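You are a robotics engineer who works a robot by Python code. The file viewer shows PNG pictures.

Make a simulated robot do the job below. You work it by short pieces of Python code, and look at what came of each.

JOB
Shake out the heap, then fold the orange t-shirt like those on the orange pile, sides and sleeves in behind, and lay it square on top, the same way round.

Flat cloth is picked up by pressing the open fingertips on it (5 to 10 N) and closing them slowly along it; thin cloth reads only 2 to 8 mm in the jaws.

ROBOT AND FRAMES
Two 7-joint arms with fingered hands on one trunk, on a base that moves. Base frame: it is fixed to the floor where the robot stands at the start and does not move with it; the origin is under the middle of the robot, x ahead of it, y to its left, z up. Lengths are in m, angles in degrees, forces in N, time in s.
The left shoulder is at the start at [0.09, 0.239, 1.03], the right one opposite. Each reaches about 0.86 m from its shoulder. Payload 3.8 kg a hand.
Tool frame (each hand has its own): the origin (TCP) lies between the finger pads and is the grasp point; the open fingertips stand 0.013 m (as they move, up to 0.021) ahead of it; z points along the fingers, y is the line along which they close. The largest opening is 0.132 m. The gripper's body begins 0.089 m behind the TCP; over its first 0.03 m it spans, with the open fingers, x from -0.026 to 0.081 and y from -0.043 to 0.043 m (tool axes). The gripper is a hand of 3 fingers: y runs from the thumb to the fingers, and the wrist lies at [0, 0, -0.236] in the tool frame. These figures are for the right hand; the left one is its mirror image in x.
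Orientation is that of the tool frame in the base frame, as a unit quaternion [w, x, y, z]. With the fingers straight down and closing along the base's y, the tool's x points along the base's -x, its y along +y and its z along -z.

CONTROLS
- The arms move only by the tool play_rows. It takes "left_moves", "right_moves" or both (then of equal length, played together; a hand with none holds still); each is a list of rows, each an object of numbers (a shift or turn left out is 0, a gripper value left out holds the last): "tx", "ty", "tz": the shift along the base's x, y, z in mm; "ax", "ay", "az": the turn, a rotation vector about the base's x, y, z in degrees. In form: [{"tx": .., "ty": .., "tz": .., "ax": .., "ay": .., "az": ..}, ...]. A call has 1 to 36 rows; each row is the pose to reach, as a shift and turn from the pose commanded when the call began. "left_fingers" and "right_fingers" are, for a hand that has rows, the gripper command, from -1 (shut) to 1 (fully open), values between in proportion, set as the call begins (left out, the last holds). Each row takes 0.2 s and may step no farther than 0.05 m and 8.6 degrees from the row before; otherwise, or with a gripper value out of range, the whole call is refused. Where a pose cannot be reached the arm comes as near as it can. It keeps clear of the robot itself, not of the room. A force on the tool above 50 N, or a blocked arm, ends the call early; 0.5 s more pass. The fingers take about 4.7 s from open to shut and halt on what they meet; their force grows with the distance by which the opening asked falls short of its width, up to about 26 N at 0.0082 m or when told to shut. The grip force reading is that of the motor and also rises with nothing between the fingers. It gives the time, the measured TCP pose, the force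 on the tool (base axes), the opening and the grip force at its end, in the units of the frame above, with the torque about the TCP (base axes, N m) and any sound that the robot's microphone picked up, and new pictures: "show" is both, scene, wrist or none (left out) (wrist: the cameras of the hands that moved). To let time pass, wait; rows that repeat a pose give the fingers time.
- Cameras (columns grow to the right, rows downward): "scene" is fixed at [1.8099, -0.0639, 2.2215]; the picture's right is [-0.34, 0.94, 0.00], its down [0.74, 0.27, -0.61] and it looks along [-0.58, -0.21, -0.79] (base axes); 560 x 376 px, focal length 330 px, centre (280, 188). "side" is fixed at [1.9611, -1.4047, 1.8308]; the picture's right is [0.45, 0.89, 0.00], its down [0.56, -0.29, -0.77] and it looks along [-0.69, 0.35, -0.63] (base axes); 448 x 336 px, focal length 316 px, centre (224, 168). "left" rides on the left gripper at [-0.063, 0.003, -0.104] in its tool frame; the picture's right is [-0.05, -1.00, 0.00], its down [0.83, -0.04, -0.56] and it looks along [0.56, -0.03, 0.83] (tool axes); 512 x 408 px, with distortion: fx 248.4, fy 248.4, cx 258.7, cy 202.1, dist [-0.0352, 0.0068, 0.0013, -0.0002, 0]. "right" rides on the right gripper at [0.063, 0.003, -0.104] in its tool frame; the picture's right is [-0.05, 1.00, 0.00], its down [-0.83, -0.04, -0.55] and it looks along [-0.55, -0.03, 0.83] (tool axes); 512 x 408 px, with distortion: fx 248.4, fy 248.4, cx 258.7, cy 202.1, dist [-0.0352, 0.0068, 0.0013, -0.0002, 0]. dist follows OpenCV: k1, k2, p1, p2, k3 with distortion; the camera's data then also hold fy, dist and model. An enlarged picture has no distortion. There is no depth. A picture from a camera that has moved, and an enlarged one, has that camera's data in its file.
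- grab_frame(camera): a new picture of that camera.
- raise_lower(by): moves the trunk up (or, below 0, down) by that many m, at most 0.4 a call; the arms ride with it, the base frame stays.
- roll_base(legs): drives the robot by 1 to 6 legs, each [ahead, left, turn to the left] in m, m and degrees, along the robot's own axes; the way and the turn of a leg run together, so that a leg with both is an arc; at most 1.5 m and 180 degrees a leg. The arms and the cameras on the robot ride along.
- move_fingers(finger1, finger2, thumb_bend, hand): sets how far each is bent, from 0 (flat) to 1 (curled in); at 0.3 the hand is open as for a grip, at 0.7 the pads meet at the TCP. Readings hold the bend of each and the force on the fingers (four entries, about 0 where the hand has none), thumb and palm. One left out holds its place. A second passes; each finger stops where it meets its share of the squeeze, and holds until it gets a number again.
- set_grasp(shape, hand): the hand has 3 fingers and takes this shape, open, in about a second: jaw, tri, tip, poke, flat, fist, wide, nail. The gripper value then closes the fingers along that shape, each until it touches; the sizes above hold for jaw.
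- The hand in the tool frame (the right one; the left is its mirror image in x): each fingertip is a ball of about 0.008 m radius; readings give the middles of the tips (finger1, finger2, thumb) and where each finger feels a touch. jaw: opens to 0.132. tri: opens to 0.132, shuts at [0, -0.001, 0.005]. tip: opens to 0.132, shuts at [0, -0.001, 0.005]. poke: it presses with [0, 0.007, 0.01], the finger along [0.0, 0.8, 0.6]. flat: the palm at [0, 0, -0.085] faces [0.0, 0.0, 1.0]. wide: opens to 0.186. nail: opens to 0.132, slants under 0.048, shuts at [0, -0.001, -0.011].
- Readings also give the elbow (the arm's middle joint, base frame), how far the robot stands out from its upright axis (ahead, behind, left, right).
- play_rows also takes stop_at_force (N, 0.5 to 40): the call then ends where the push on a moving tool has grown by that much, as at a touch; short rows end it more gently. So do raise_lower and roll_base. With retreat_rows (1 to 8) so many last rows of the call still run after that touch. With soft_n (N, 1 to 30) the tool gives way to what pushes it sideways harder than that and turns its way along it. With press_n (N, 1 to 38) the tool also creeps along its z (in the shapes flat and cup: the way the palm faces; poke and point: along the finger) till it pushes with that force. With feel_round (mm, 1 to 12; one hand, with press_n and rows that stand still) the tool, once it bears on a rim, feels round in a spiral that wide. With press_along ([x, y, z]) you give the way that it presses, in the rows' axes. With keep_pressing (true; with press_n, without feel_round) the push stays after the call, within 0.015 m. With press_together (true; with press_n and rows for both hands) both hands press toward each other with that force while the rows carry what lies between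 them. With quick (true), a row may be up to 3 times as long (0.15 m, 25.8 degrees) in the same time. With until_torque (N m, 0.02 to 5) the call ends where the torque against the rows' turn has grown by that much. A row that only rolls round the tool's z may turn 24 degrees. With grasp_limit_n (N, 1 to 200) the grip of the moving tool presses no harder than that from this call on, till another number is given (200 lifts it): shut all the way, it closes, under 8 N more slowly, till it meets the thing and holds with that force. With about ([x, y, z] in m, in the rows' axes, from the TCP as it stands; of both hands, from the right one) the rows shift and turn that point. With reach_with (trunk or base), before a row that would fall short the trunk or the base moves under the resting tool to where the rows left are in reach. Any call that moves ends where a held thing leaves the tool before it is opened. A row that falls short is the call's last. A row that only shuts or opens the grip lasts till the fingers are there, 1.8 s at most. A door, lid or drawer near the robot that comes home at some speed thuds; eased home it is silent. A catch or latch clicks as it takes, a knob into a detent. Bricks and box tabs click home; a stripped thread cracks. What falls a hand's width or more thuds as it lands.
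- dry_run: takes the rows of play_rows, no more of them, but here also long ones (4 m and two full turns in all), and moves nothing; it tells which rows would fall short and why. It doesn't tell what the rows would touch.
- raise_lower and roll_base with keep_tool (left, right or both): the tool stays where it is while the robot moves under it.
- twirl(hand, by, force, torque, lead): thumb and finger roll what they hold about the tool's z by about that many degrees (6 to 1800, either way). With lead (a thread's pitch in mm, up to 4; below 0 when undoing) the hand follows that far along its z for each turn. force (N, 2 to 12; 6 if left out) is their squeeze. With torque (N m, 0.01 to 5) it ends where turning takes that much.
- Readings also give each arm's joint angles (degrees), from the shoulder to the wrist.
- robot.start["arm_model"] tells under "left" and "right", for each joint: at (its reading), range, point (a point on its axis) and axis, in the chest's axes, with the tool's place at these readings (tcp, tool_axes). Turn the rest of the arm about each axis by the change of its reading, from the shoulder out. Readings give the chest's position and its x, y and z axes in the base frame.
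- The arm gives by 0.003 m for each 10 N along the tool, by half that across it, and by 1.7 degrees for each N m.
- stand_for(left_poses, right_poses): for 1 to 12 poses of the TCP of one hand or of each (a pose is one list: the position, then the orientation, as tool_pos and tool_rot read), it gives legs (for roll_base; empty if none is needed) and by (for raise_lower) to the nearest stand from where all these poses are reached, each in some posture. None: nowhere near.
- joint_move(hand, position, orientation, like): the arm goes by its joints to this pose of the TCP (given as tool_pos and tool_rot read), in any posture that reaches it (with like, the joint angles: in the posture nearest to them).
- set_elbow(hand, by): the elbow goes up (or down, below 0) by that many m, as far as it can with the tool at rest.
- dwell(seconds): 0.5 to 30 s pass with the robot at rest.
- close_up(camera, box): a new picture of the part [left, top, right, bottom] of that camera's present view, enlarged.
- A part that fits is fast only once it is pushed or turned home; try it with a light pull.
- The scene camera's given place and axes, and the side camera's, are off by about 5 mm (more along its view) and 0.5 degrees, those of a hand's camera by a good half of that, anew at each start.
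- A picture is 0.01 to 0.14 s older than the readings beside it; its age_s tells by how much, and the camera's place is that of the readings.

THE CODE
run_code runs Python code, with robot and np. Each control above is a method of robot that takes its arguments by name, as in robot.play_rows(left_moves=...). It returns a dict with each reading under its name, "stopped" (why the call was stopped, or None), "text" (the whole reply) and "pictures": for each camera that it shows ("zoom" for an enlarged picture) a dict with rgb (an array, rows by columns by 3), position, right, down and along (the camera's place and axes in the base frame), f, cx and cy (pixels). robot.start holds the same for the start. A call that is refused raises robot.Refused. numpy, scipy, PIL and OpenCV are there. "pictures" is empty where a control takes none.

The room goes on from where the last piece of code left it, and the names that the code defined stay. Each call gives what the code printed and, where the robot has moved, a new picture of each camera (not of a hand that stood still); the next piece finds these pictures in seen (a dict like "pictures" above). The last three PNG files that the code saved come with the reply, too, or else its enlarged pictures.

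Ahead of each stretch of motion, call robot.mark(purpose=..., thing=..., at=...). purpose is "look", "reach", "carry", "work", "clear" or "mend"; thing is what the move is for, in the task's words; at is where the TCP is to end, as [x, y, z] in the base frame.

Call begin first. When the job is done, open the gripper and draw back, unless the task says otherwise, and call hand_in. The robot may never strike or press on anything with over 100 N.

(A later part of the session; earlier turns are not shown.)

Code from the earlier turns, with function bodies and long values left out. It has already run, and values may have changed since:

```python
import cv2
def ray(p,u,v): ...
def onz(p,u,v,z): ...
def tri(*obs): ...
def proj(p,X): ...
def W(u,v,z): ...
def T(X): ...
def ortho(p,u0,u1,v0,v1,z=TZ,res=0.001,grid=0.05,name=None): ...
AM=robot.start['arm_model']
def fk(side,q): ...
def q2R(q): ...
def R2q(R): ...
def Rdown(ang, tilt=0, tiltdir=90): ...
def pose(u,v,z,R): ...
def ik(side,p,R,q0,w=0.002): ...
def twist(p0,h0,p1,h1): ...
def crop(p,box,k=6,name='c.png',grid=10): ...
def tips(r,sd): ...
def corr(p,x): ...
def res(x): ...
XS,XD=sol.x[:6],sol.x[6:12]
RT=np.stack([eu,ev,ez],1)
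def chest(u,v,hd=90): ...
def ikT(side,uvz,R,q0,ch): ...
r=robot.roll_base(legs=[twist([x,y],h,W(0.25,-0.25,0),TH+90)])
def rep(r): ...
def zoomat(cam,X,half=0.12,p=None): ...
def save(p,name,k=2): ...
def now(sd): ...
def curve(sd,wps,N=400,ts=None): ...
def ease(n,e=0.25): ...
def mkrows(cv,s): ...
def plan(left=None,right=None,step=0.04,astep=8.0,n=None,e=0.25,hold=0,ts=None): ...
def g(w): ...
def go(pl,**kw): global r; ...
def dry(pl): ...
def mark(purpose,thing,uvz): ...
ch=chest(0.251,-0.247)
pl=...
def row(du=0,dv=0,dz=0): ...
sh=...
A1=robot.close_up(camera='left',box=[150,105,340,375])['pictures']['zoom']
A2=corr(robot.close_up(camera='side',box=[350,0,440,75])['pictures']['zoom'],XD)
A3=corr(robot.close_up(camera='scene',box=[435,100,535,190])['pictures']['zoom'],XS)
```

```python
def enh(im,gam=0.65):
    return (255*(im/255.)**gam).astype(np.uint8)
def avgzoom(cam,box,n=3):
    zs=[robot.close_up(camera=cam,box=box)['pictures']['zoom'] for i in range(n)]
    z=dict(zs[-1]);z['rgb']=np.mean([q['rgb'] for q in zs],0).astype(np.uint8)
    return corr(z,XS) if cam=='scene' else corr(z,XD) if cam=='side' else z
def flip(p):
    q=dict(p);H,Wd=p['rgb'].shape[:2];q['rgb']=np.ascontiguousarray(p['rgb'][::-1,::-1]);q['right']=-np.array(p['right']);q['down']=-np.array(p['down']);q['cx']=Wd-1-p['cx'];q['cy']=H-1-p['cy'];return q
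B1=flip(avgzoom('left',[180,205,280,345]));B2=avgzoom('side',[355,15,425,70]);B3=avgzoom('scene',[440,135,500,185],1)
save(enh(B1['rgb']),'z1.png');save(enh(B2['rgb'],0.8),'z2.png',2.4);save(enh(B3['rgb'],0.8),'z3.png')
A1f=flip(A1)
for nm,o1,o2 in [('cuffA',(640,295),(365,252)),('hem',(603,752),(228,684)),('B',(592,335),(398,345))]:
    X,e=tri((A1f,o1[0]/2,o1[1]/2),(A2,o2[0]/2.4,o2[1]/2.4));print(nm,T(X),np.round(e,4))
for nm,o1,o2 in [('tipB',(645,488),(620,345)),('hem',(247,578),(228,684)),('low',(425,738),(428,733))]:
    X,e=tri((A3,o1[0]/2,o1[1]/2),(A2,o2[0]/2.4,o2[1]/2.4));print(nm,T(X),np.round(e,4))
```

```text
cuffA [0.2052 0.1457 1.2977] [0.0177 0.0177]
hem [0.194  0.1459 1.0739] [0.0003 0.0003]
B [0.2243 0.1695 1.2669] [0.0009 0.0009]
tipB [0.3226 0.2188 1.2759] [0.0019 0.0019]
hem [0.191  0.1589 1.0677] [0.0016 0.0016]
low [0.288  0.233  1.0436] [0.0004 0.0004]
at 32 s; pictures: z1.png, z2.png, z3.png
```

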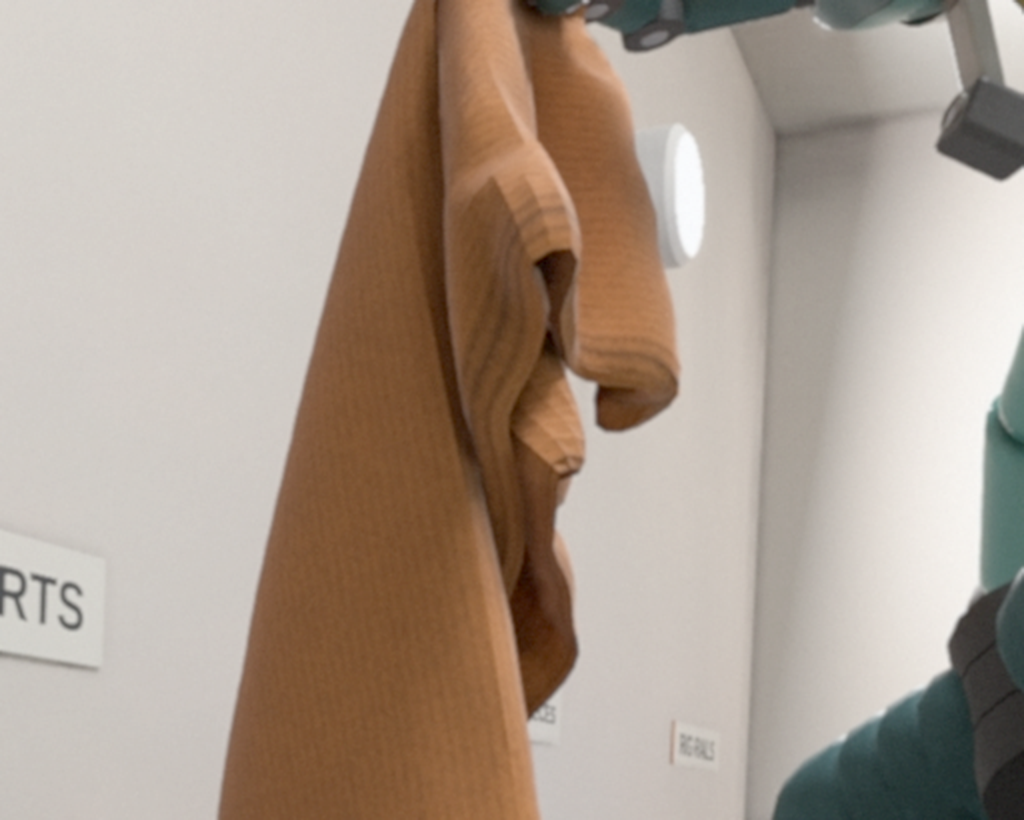

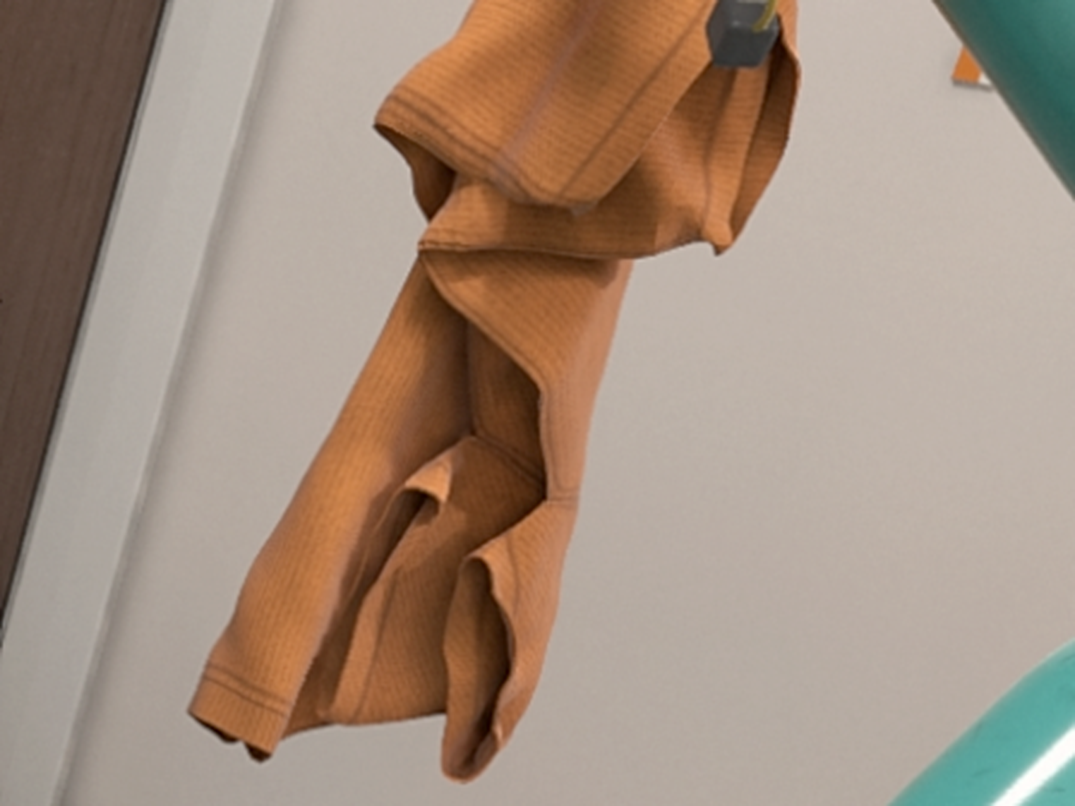

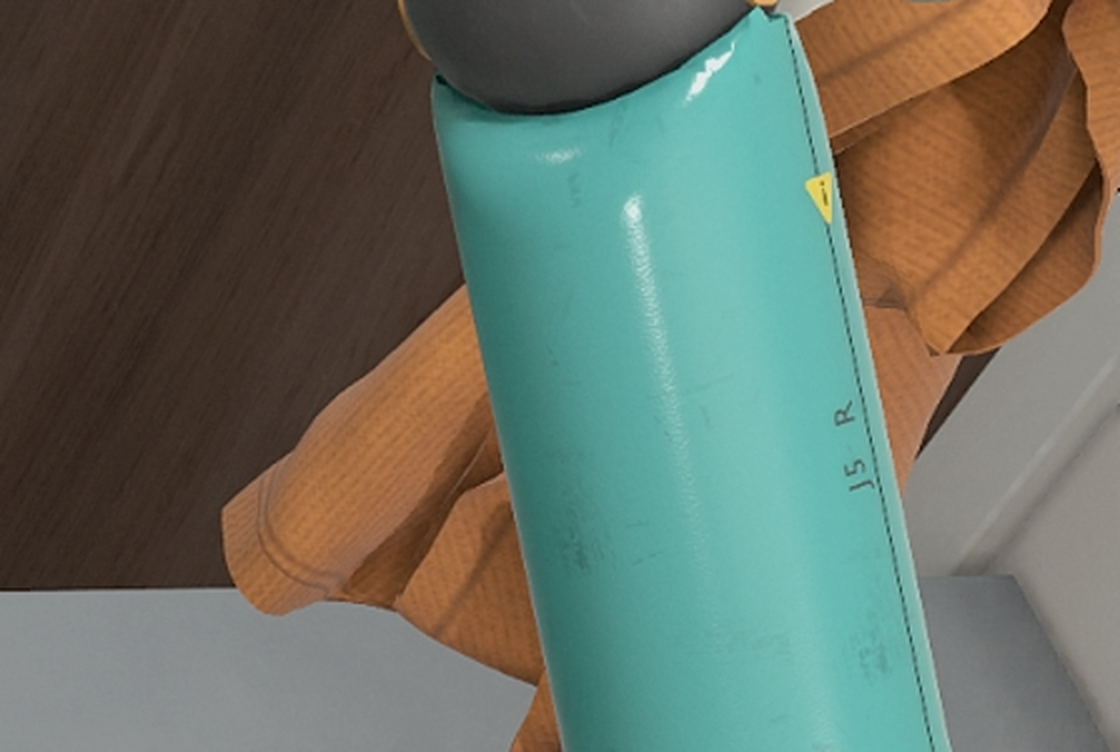

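```python
def clahe(im,cl=2.5,gam=0.8):
    lab=cv2.cvtColor(enh(im,gam),cv2.COLOR_RGB2LAB);lab[...,0]=cv2.createCLAHE(cl,(4,4)).apply(lab[...,0]);return cv2.cvtColor(lab,cv2.COLOR_LAB2RGB)
C1=flip(avgzoom('right',[60,0,380,240]));C2=avgzoom('side',[355,0,430,56],5);C3=flip(avgzoom('left',[195,110,315,215],4))
save(clahe(C1['rgb']),'z1.png');save(clahe(C2['rgb']),'z2.png',2.8);save(clahe(C3['rgb'],gam=0.6),'z3.png')
```

```text
at 32 s; pictures: z1.png, z2.png, z3.png
```

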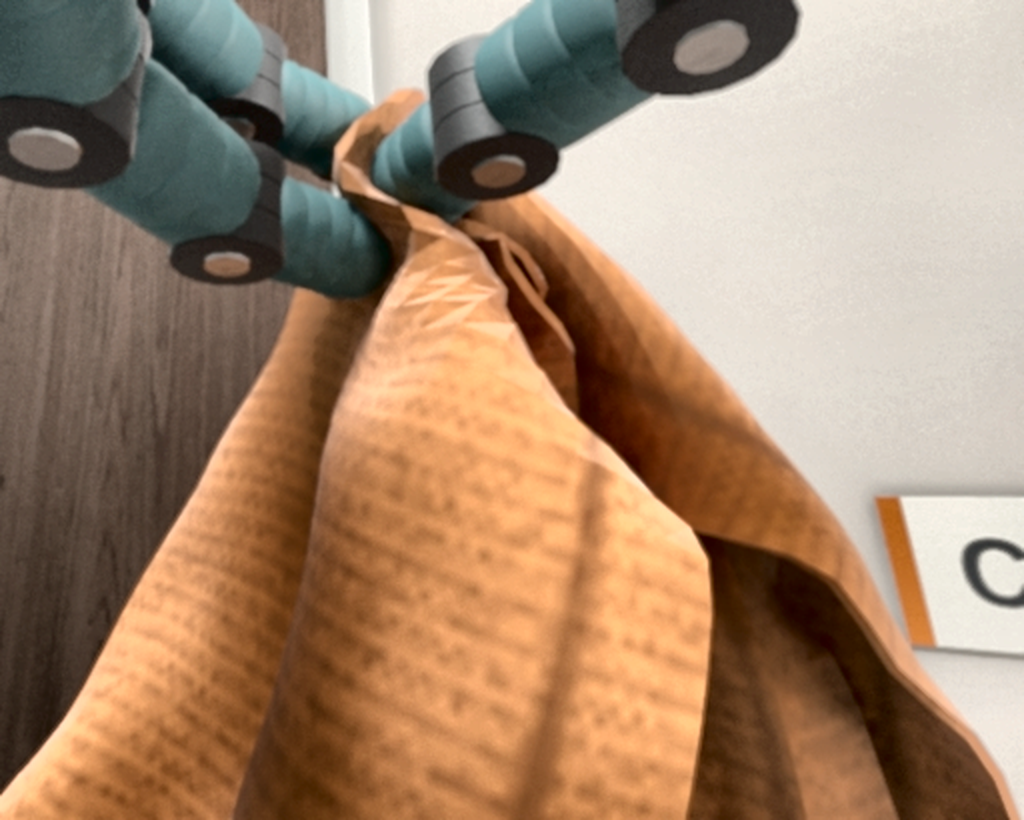

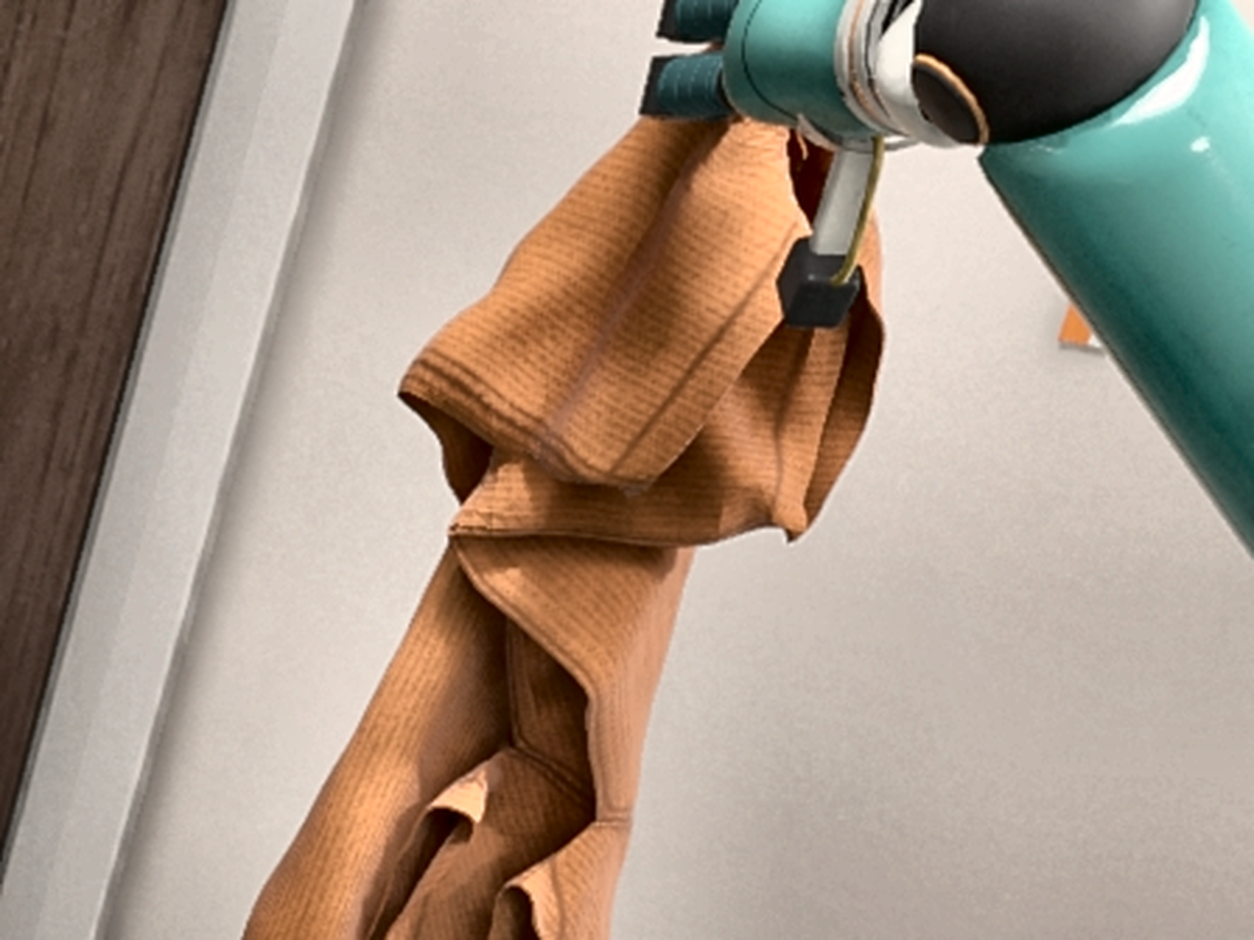

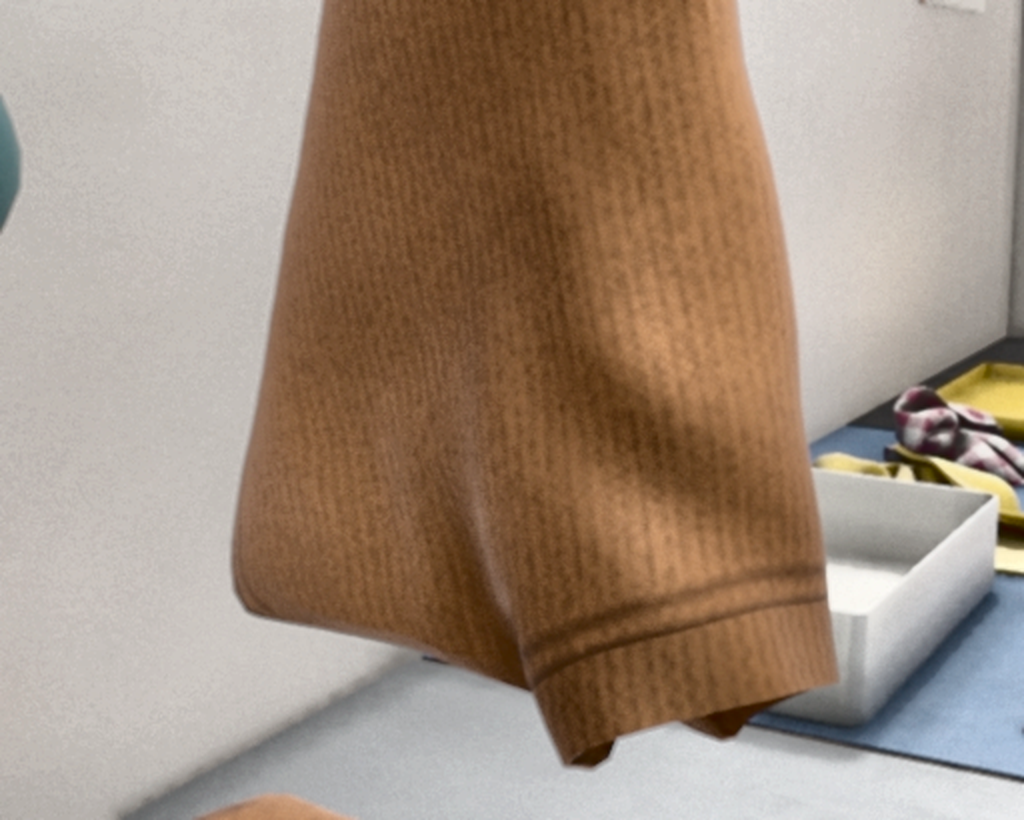

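```python
for nm,o1,o2 in [('P1',(535,262),(400,395)),('P2',(675,385),(560,462)),('P3',(612,428),(640,490))]:
    X,e=tri((B1,o1[0]/2,o1[1]/2),(C2,o2[0]/2.8,o2[1]/2.8));print(nm,T(X),np.round(e,4))
pl=plan(right=[((0.27,0.22,1.34),Rdown(160,45,135)),((0.27,0.23,1.27),Rdown(95,45,165))],
        left=[((0.03,0.11,1.16),Rdown(300,57,30)),((0.08,0.13,1.14),Rdown(305,60,35))]);dry(pl)
print(ikT('right',(0.27,0.23,1.27),Rdown(95,45,165),r['right_joint angles'],ch))
print(ikT('left',(0.08,0.13,1.14),Rdown(305,60,35),r['left_joint angles'],ch))
print(ikT('left',(0.22,0.24,1.15),Rdown(305,60,35),r['left_joint angles'],ch))
```

```text
P1 [0.1917 0.1726 1.3078] [0.0006 0.0006]
P2 [0.2571 0.1559 1.2983] [0.0017 0.0017]
P3 [0.2787 0.1787 1.2913] [0.0012 0.0012]
rows 22 every row is in reach
left fingertips at the last pose, as now bent (base frame): [[0.55, 0.223, 1.126], [0.557, 0.233, 1.147], [0.48, 0.277, 1.137]]
right fingertips at the last pose, as now bent (base frame): [[0.644, 0.408, 1.275], [0.659, 0.419, 1.259], [0.657, 0.402, 1.265]]
(array([145.5072,  60.7114, -51.5401,  79.5685, 122.3035, -88.8727,
        66.2359]), np.float64(2.478052389839165e-07), np.float64(0.00044889131323783875), array([0.6151, 0.0915, 1.2211]))
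(array([ 89.674 , 139.5337, -27.2379, 134.3772, -13.194 ,  39.613 ,
        59.2636]), np.float64(1.9878570193647197e-07), np.float64(0.00022406996561037836), array([-0.245 , -0.2369,  1.2088]))
(array([ 21.7351, 145.7248,  35.0323, 114.8109, -21.1969,  22.4095,
        73.9049]), np.float64(9.904026151325913e-07), np.float64(0.0008689326266267767), array([-0.1609, -0.0863,  1.2874]))
at 32 s; pictures: scene, side
```

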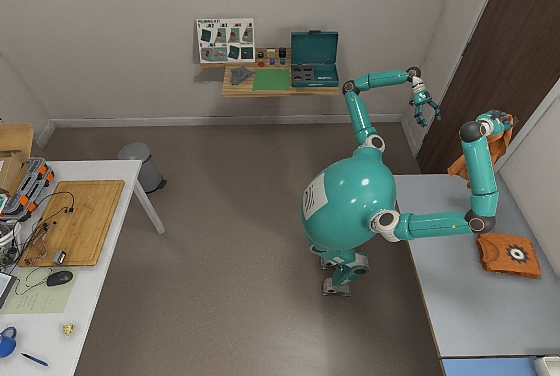

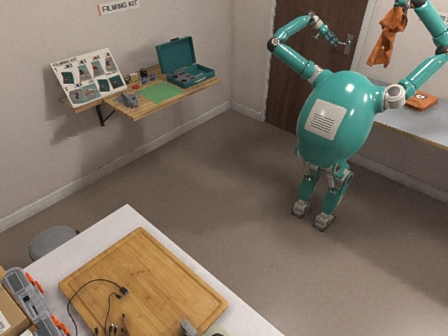

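```python
pl=plan(right=[((0.27,0.23,1.35),Rdown(155,48,135)),((0.27,0.25,1.29),Rdown(85,45,160))],
        left=[((0.05,0.14,1.16),Rdown(305,57,35)),((0.13,0.17,1.15),Rdown(315,60,45))]);dry(pl)
mark('reach','hem corner of the orange t-shirt (turned toward the left hand)',(0.23,0.24,1.16))
go(pl,left_fingers=g(0.05))
```

```text
rows 23 every row is in reach
left fingertips at the last pose, as now bent (base frame): [[0.587, 0.284, 1.136], [0.592, 0.295, 1.157], [0.509, 0.325, 1.147]]
right fingertips at the last pose, as now bent (base frame): [[0.637, 0.43, 1.295], [0.654, 0.437, 1.279], [0.649, 0.421, 1.285]]
t 37.1 stopped None {"left joints allow a turn about the tool's z of": [290.0, -90.0], "right joints allow a turn about the tool's z of": [100.0, -250.0]}
left [0.1309 0.1703 1.1497] z [ 0.61  0.61 -0.51] y [ 0.71 -0.71 -0.  ] F [ 0.2 -0.2  0. ] open 0.05 grip 0.0 q [ 62. 136.   6. 132. -41.  31.  99.]
right [0.2703 0.2501 1.2899] z [-0.67  0.24 -0.71] y [0.16 0.97 0.18] F [-0.1  0.3 -0.9] open 0.0 grip 26.0 q [143.  53. -41.  72. 110. -97.  74.]
base [ 0.251  -0.2467] 89.7 chest z 1.0382
at 37 s; pictures: scene, right, left, side
```

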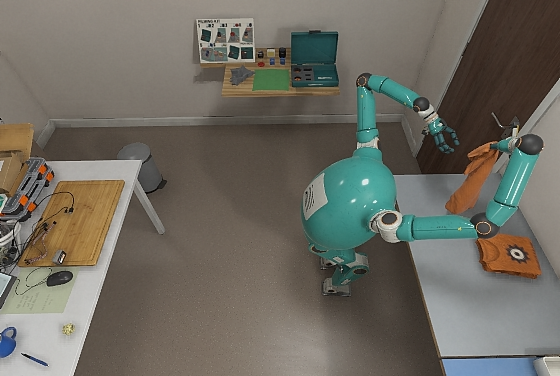

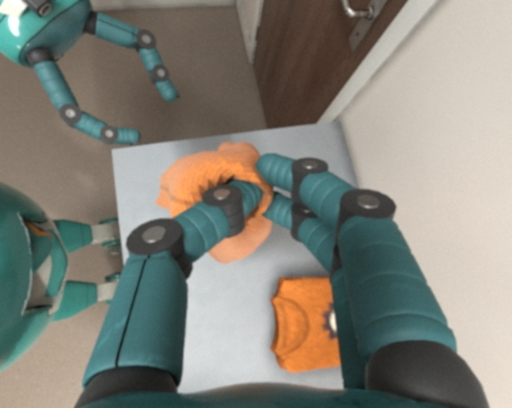

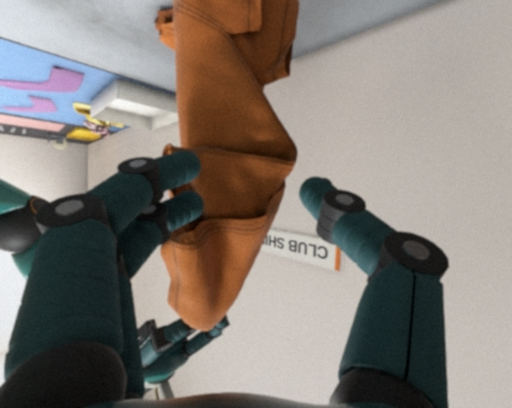

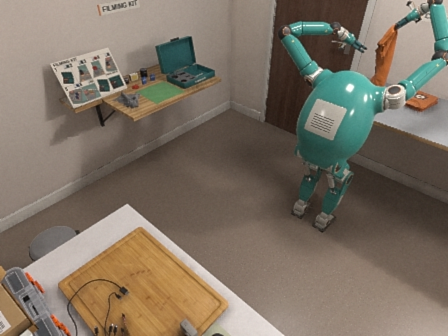

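```python
B1=flip(avgzoom('left',[130,110,330,340],2));B2=avgzoom('side',[355,10,430,66],4);B3=avgzoom('scene',[445,130,525,190],1)
save(clahe(B1['rgb'],2,0.65),'z1.png');save(clahe(B2['rgb'],2),'z2.png',2.4);save(clahe(B3['rgb'],2),'z3.png')
```

```text
at 46 s; pictures: z1.png, z2.png, z3.png
```

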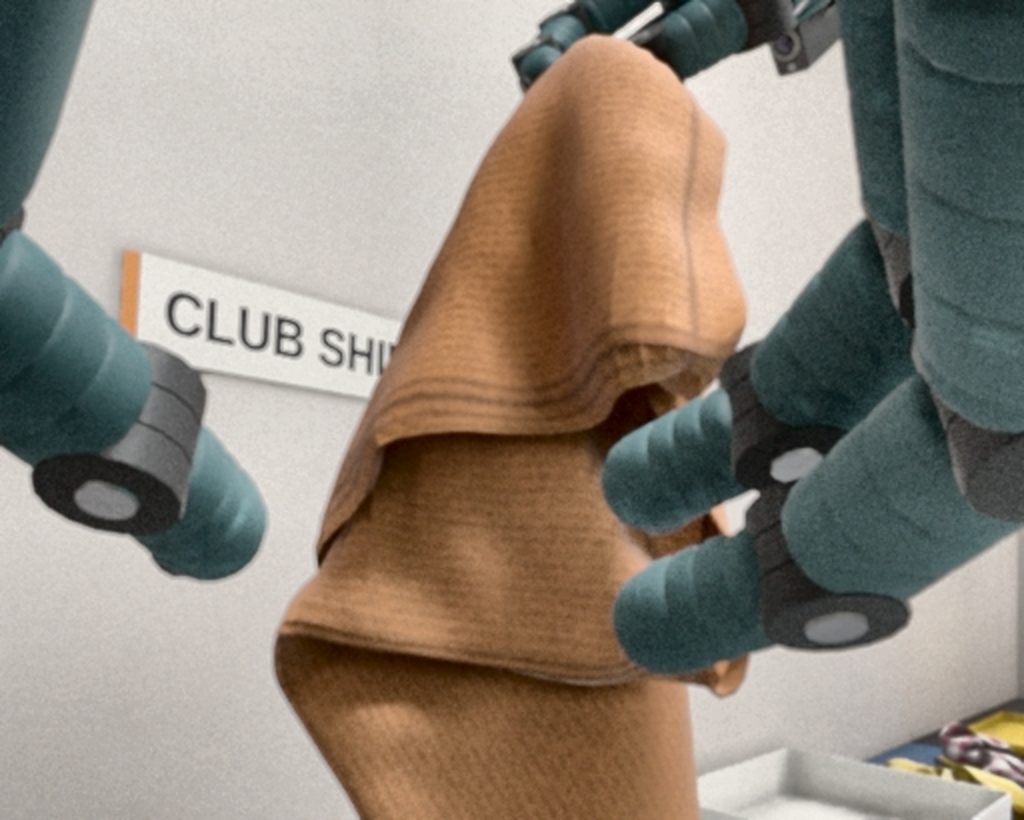

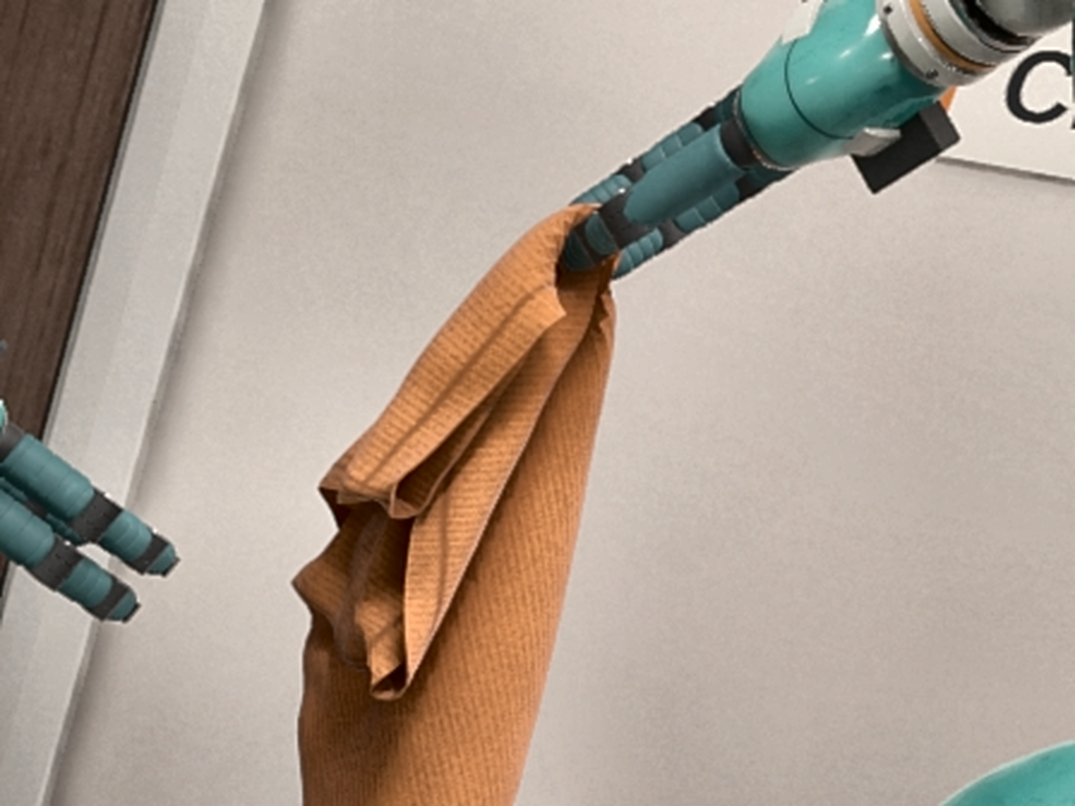

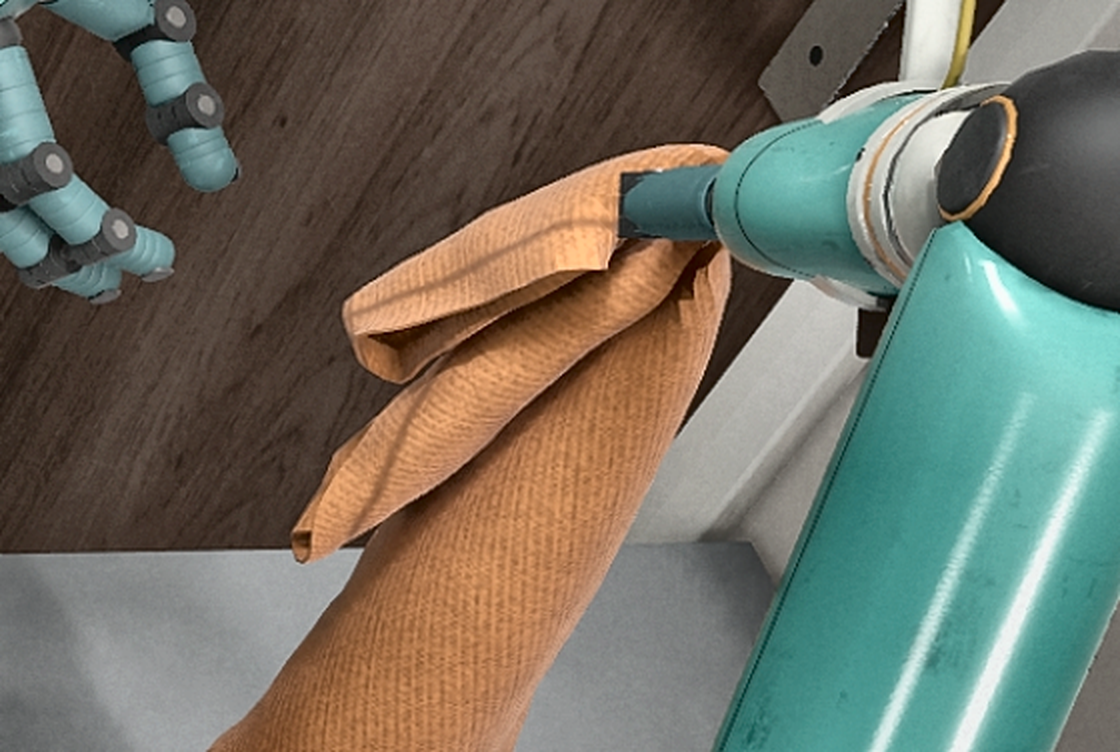

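```python
def t3(nm,*obs):
    X,e=tri(*[(p,u/k,v/k) for p,k,(u,v) in obs]);print(nm,T(X),np.round(e,4));return T(X)
t3('A',(B2,2.4,(385,500)),(B3,2,(356,338)))
t3('A back',(B2,2.4,(412,515)),(B3,2,(402,382)))
t3('A line',(B1,2,(695,335)),(B2,2.4,(352,478)),(B3,2,(346,305)))
t3('hem bend',(B1,2,(725,140)),(B2,2.4,(565,315)),(B3,2,(607,268)))
t3('B',(B1,2,(730,690)),(B2,2.4,(390,692)),(B3,2,(302,548)))
t3('P1',(B1,2,(378,440)),(B2,2.4,(320,488)))
t3('Bfold',(B1,2,(280,632)),(B2,2.4,(293,582)))
def epi(p1,k1,uv,p2,k2,ds=np.arange(1.5,2.6,0.01)):
    o,d=ray(p1,uv[0]/k1,uv[1]/k1)
    for s_ in ds:
        X=o+d*s_;q=proj(p2,X)[0]*k2
        if 0<q[0]<p2['rgb'].shape[1]*k2 and 0<q[1]<p2['rgb'].shape[0]*k2: print(T(X),q.round())
epi(B3,2,(500,420),B2,2.4,np.arange(1.55,1.72,0.01))
```

```text
A [0.2395 0.1827 1.1946] [0.0029 0.0029]
A back [0.2486 0.1993 1.1848] [0.0012 0.0012]
A line [0.2267 0.1804 1.1994] [0.0017 0.0004 0.0019]
hem bend [0.2841 0.2056 1.2734] [0.0037 0.0028 0.0052]
B [0.2647 0.1889 1.1154] [0.0016 0.0015 0.0027]
P1 [0.194  0.2476 1.1732] [0.0013 0.0013]
Bfold [0.1863 0.2759 1.1225] [0.0007 0.0007]
[0.3072 0.1871 1.2329] [579. 433.]
[0.3016 0.1923 1.2265] [564. 443.]
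[0.2959 0.1976 1.2201] [549. 453.]
[0.2902 0.2028 1.2137] [535. 462.]
[0.2846 0.208  1.2073] [521. 472.]
[0.2789 0.2132 1.2009] [507. 482.]
[0.2733 0.2184 1.1945] [493. 491.]
[0.2676 0.2236 1.1881] [479. 500.]
[0.2619 0.2288 1.1818] [465. 510.]
[0.2563 0.234  1.1754] [452. 519.]
[0.2506 0.2392 1.169 ] [438. 528.]
[0.245  0.2444 1.1626] [425. 537.]
[0.2393 0.2496 1.1562] [412. 546.]
[0.2336 0.2548 1.1498] [399. 555.]
[0.228  0.26   1.1434] [386. 563.]
[0.2223 0.2652 1.137 ] [374. 572.]
[0.2167 0.2704 1.1306] [361. 580.]
at 46 s; pictures: none, as the robot has not moved
```

```python
RA=Rdown(350,72,80)
pl=plan(left=[((0.175,0.13,1.19),Rdown(335,66,65)),((0.225,0.145,1.215),RA)],step=0.03);dry(pl)
go(pl,left_fingers=g(0.045))
B1=flip(avgzoom('left',[130,80,390,290],1));save(clahe(B1['rgb'],2,0.65),'z1.png')
```

```text
rows 6 left hand would fall short: row 5, 6 (row 5: joint 2, 7 at its end (1 is at the shoulder); short by 0.023 m and 6.0 degrees; another posture of the arm reaches the last pose; with reach_with the robot looks for a place from which the rows are in reach)
left fingertips at the last pose, as now bent (base frame): [[0.676, 0.319, 1.202], [0.675, 0.326, 1.225], [0.611, 0.31, 1.214]]
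t 51.7 stopped None {'left hand out of reach, approached as far as the arm can': 'row 5 (row 5: joint 2, 7 at its end (1 is at the shoulder); short by 0.023 m and 6.0 degrees)', "left joints allow a turn about the tool's z of": [340.0, 0.0]}
left [0.191  0.1319 1.2019] z [ 0.31  0.88 -0.37] y [ 0.94 -0.33 -0.01] F [-0.3  0.1  0.5] open 0.0443 grip 0.0 q [ 45. 147.  50. 134. -79.  53. 172.]
right [0.27   0.2499 1.2901] z [-0.67  0.24 -0.71] y [0.16 0.97 0.18] F [-0.2  0.2 -1. ] open 0.0 grip 25.8 q [143.  53. -41.  72. 110. -97.  74.]
base [ 0.2509 -0.2467] 89.7 chest z 1.0379
at 53 s; pictures: scene, left, side, z1.png
```

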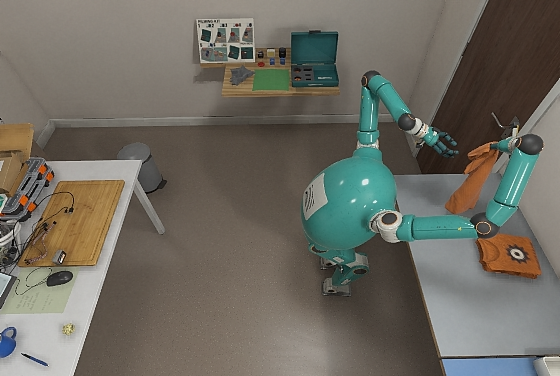

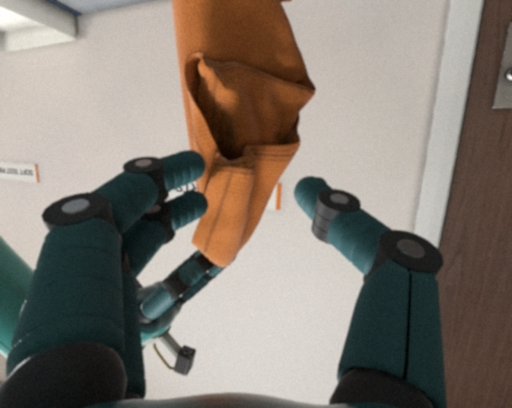

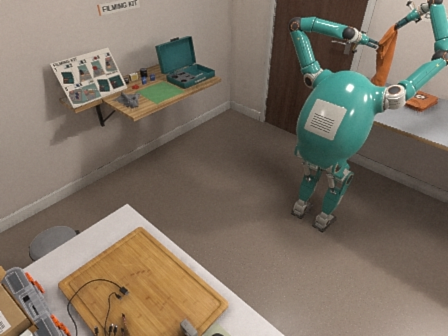

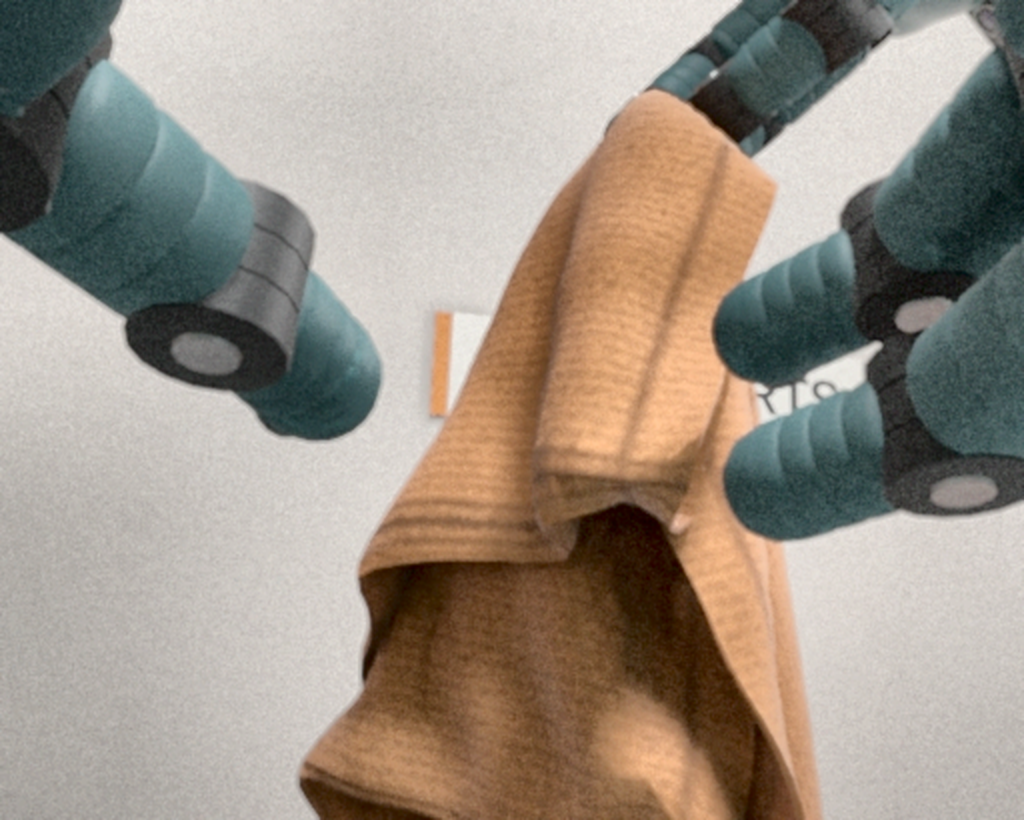

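```python
def chnow(): return np.array(r['chest position']),np.array(r['chest axes']).T
def manifold(side,uvz,R,ch=None,n=60,seed=0):
    ch=ch or chnow();rng=np.random.default_rng(seed);rg=np.array(AM[side]['range']);out=[]
    for i in range(n):
        q0=rg[:,0]+rng.random(7)*(rg[:,1]-rg[:,0])
        q,ep,er,el=ikT(side,uvz,R,q0,ch)
        if ep<0.001 and er<0.5: out.append((q,el))
    out.sort(key=lambda t:t[1][2]);return out
print(T(r['left_elbow']))
for nm,p,R in [('now',*now('left')),('grasp',(0.235,0.197,1.203),Rdown(340,68,70))]:
    print(nm)
    for q,el in manifold('left',p,R,n=50): print(q.round(),el.round(2))
```

```text
[-0.1631 -0.1735  1.2989]
now
[ 140.   58.  -32.  140.   80. -114.   -3.] [-0.11  0.1   1.21]
[ 140.   58.  -32.  140.   80. -114.   -3.] [-0.11  0.1   1.21]
[ 140.   58.  -32.  140.   80. -114.   -3.] [-0.11  0.1   1.21]
[ 140.   58.  -32.  140.   80. -114.   -3.] [-0.11  0.1   1.21]
[153.  69. -48. 140.  84. -99.  -1.] [-0.15  0.05  1.24]
[ -0. 140.  98. 133.  87. -79.  -6.] [-0.18 -0.05  1.26]
[  3. 139.  95. 133.  88. -77.  -6.] [-0.18 -0.06  1.26]
[169.  76. -68. 141.  87. -86.  -0.] [-0.17 -0.01  1.27]
[ 43. 146.  52. 134. 100. -54.  -7.] [-0.17 -0.17  1.3 ]
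grasp
[ 131.   48.  -33.  130. -118.  114.  165.] [-0.06  0.14  1.16]
[ 131.   48.  -33.  130. -118.  114.  165.] [-0.06  0.14  1.16]
[ 131.   48.  -33.  130. -118.  114.  165.] [-0.06  0.14  1.16]
[ 131.   48.  -33.  130. -118.  114.  165.] [-0.06  0.14  1.16]
[ 131.   48.  -33.  130.   62. -114.  -15.] [-0.06  0.14  1.16]
[ 131.   48.  -33.  130.   62. -114.  -15.] [-0.06  0.14  1.16]
[ 133.   50.  -35.  130.   64. -112.  -14.] [-0.07  0.13  1.17]
[ 142.   59.  -47.  131. -111.  100.  171.] [-0.11  0.1   1.21]
[ 142.   59.  -47.  131. -111.  100.  171.] [-0.11  0.1   1.21]
[ 142.   59.  -47.  131. -111.  100.  171.] [-0.11  0.1   1.21]
[ 142.   59.  -47.  131. -111.  100.  171.] [-0.11  0.1   1.21]
[146.  62. -53. 131.  71. -96.  -7.] [-0.12  0.09  1.22]
[147.  62. -54. 131.  72. -95.  -7.] [-0.12  0.08  1.23]
[151.  64. -59. 131.  73. -91.  -6.] [-0.12  0.07  1.24]
[151.  64. -59. 131.  73. -91.  -6.] [-0.12  0.07  1.24]
[169.  69. -81. 131.  77. -77.  -2.] [-0.14  0.01  1.28]
at 53 s; pictures: none, as the robot has not moved
```

```python
t3('A line',(B1,2,(622,470)),(B2,2.4,(352,478)),(B3,2,(346,305)))
t3('A back',(B1,2,(682,528)),(B2,2.4,(412,515)),(B3,2,(402,382)))
t3('A ridge',(B1,2,(535,470)),(B2,2.4,(335,492)))
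for ang in (335,330,325):
    RA=Rdown(ang,66,ang-270)
    dry(plan(left=[((0.218,0.160,1.212),RA),((0.234,0.194,1.204),RA)],step=0.02))
dry(plan(left=[((0.218,0.160,1.212),RA),((0.234,0.194,1.204),RA),((0.15,0.25,1.3),Rdown(305,66,35)),((0.12,0.27,1.38),Rdown(295,70,25))]))
```

```text
A line [0.2272 0.1806 1.199 ] [0.0027 0.0008 0.0023]
A back [0.2501 0.1969 1.1868] [0.0009 0.0019 0.0013]
A ridge [0.2171 0.1881 1.1933] [0.004 0.004]
rows 5 every row is in reach
left fingertips at the last pose, as now bent (base frame): [[0.667, 0.36, 1.19], [0.667, 0.37, 1.212], [0.605, 0.368, 1.202]]
rows 7 every row is in reach
left fingertips at the last pose, as now bent (base frame): [[0.666, 0.358, 1.19], [0.668, 0.367, 1.212], [0.606, 0.371, 1.202]]
rows 8 every row is in reach
left fingertips at the last pose, as now bent (base frame): [[0.666, 0.355, 1.19], [0.668, 0.365, 1.212], [0.607, 0.374, 1.202]]
rows 14 every row is in reach
left fingertips at the last pose, as now bent (base frame): [[0.526, 0.373, 1.366], [0.531, 0.379, 1.389], [0.483, 0.418, 1.378]]
at 53 s; pictures: scene, side
```

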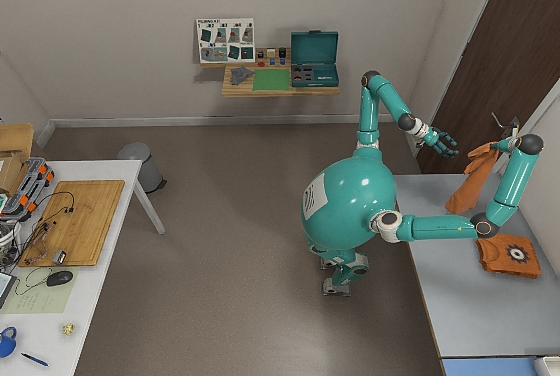

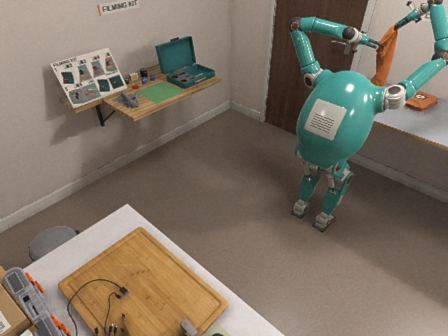

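```python
def safe(pl,**kw):
    d=robot.dry_run(**pl)['text']
    if 'every row is in reach' not in d: print('NOT MOVED:',d);raise SystemExit
    return go(pl,**kw)
RA=Rdown(335,66,65)
safe(plan(left=[((0.220,0.160,1.212),RA),((0.235,0.199,1.205),RA)],step=0.02))
B1=flip(avgzoom('left',[130,80,390,290],1));save(clahe(B1['rgb'],2,0.65),'z1.png')
B3=avgzoom('scene',[445,130,525,190],1);save(clahe(B3['rgb'],2),'z3.png')
```

```text
t 54.6 stopped None {"left joints allow a turn about the tool's z of": [330.0, 0.0]}
left [0.235  0.1992 1.2047] z [ 0.39  0.83 -0.4 ] y [ 0.91 -0.42  0.  ] F [0.1 0.2 0.2] open 0.0443 grip 0.1 q [ 13. 147.  71. 121. -91.  55. 166.]
right [0.2703 0.2501 1.29  ] z [-0.67  0.24 -0.71] y [0.16 0.97 0.18] F [-0.2 -0.2 -1. ] open 0.0 grip 25.6 q [143.  53. -41.  71. 110. -97.  74.]
base [ 0.251  -0.2467] 89.7 chest z 1.0375
at 55 s; pictures: scene, left, side, z1.png, z3.png
```

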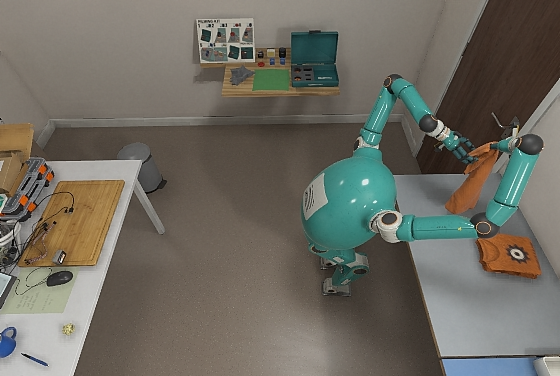

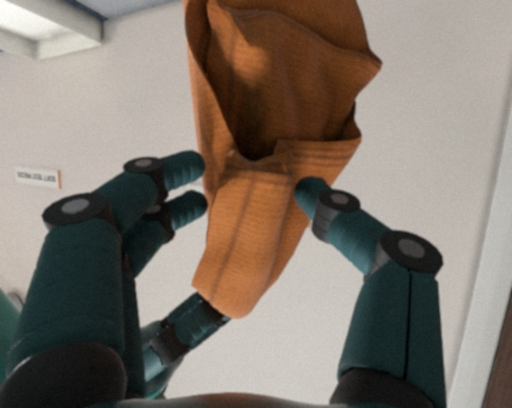

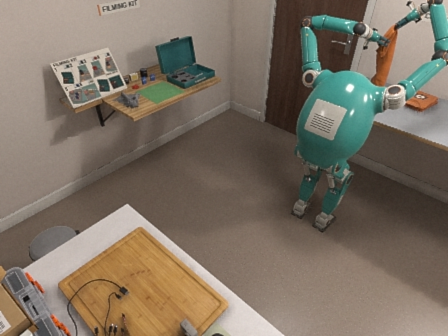

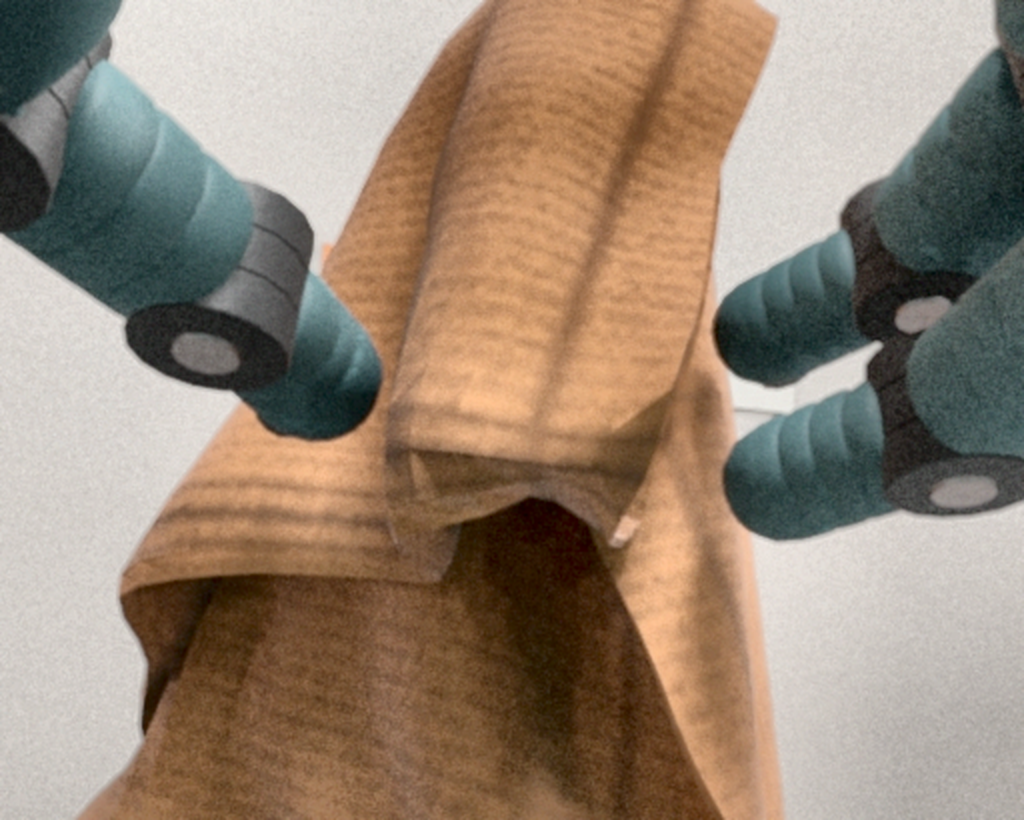

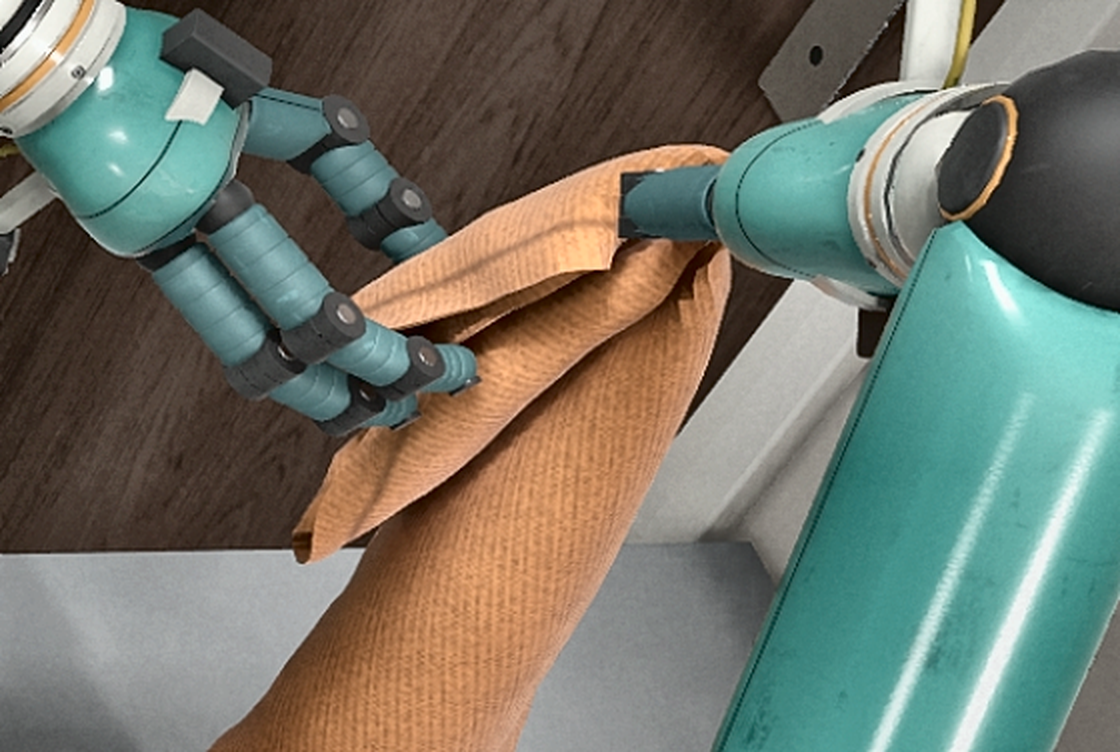

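```python
go({'left_moves':[{}]*2},left_fingers=-1)
B1=flip(avgzoom('left',[130,80,390,290],1));save(clahe(B1['rgb'],2,0.65),'z1.png')
B3=avgzoom('scene',[445,130,525,190],1);save(clahe(B3['rgb'],2),'z3.png')
```

```text
t 56.9 stopped None {"left joints allow a turn about the tool's z of": [330.0, 0.0]}
left [0.2351 0.1995 1.2047] z [ 0.39  0.83 -0.41] y [ 0.91 -0.42  0.  ] F [ 0.1 -0.   0.4] open 0.0 grip 26.3 q [ 13. 147.  70. 121. -91.  55. 166.]
right [0.2704 0.2502 1.2899] z [-0.67  0.24 -0.71] y [0.16 0.97 0.18] F [-0.3 -0.1 -1.3] open 0.0 grip 26.0 q [143.  53. -41.  71. 110. -97.  74.]
base [ 0.251  -0.2467] 89.7 chest z 1.0375
at 57 s; pictures: scene, left, side, z1.png, z3.png
```

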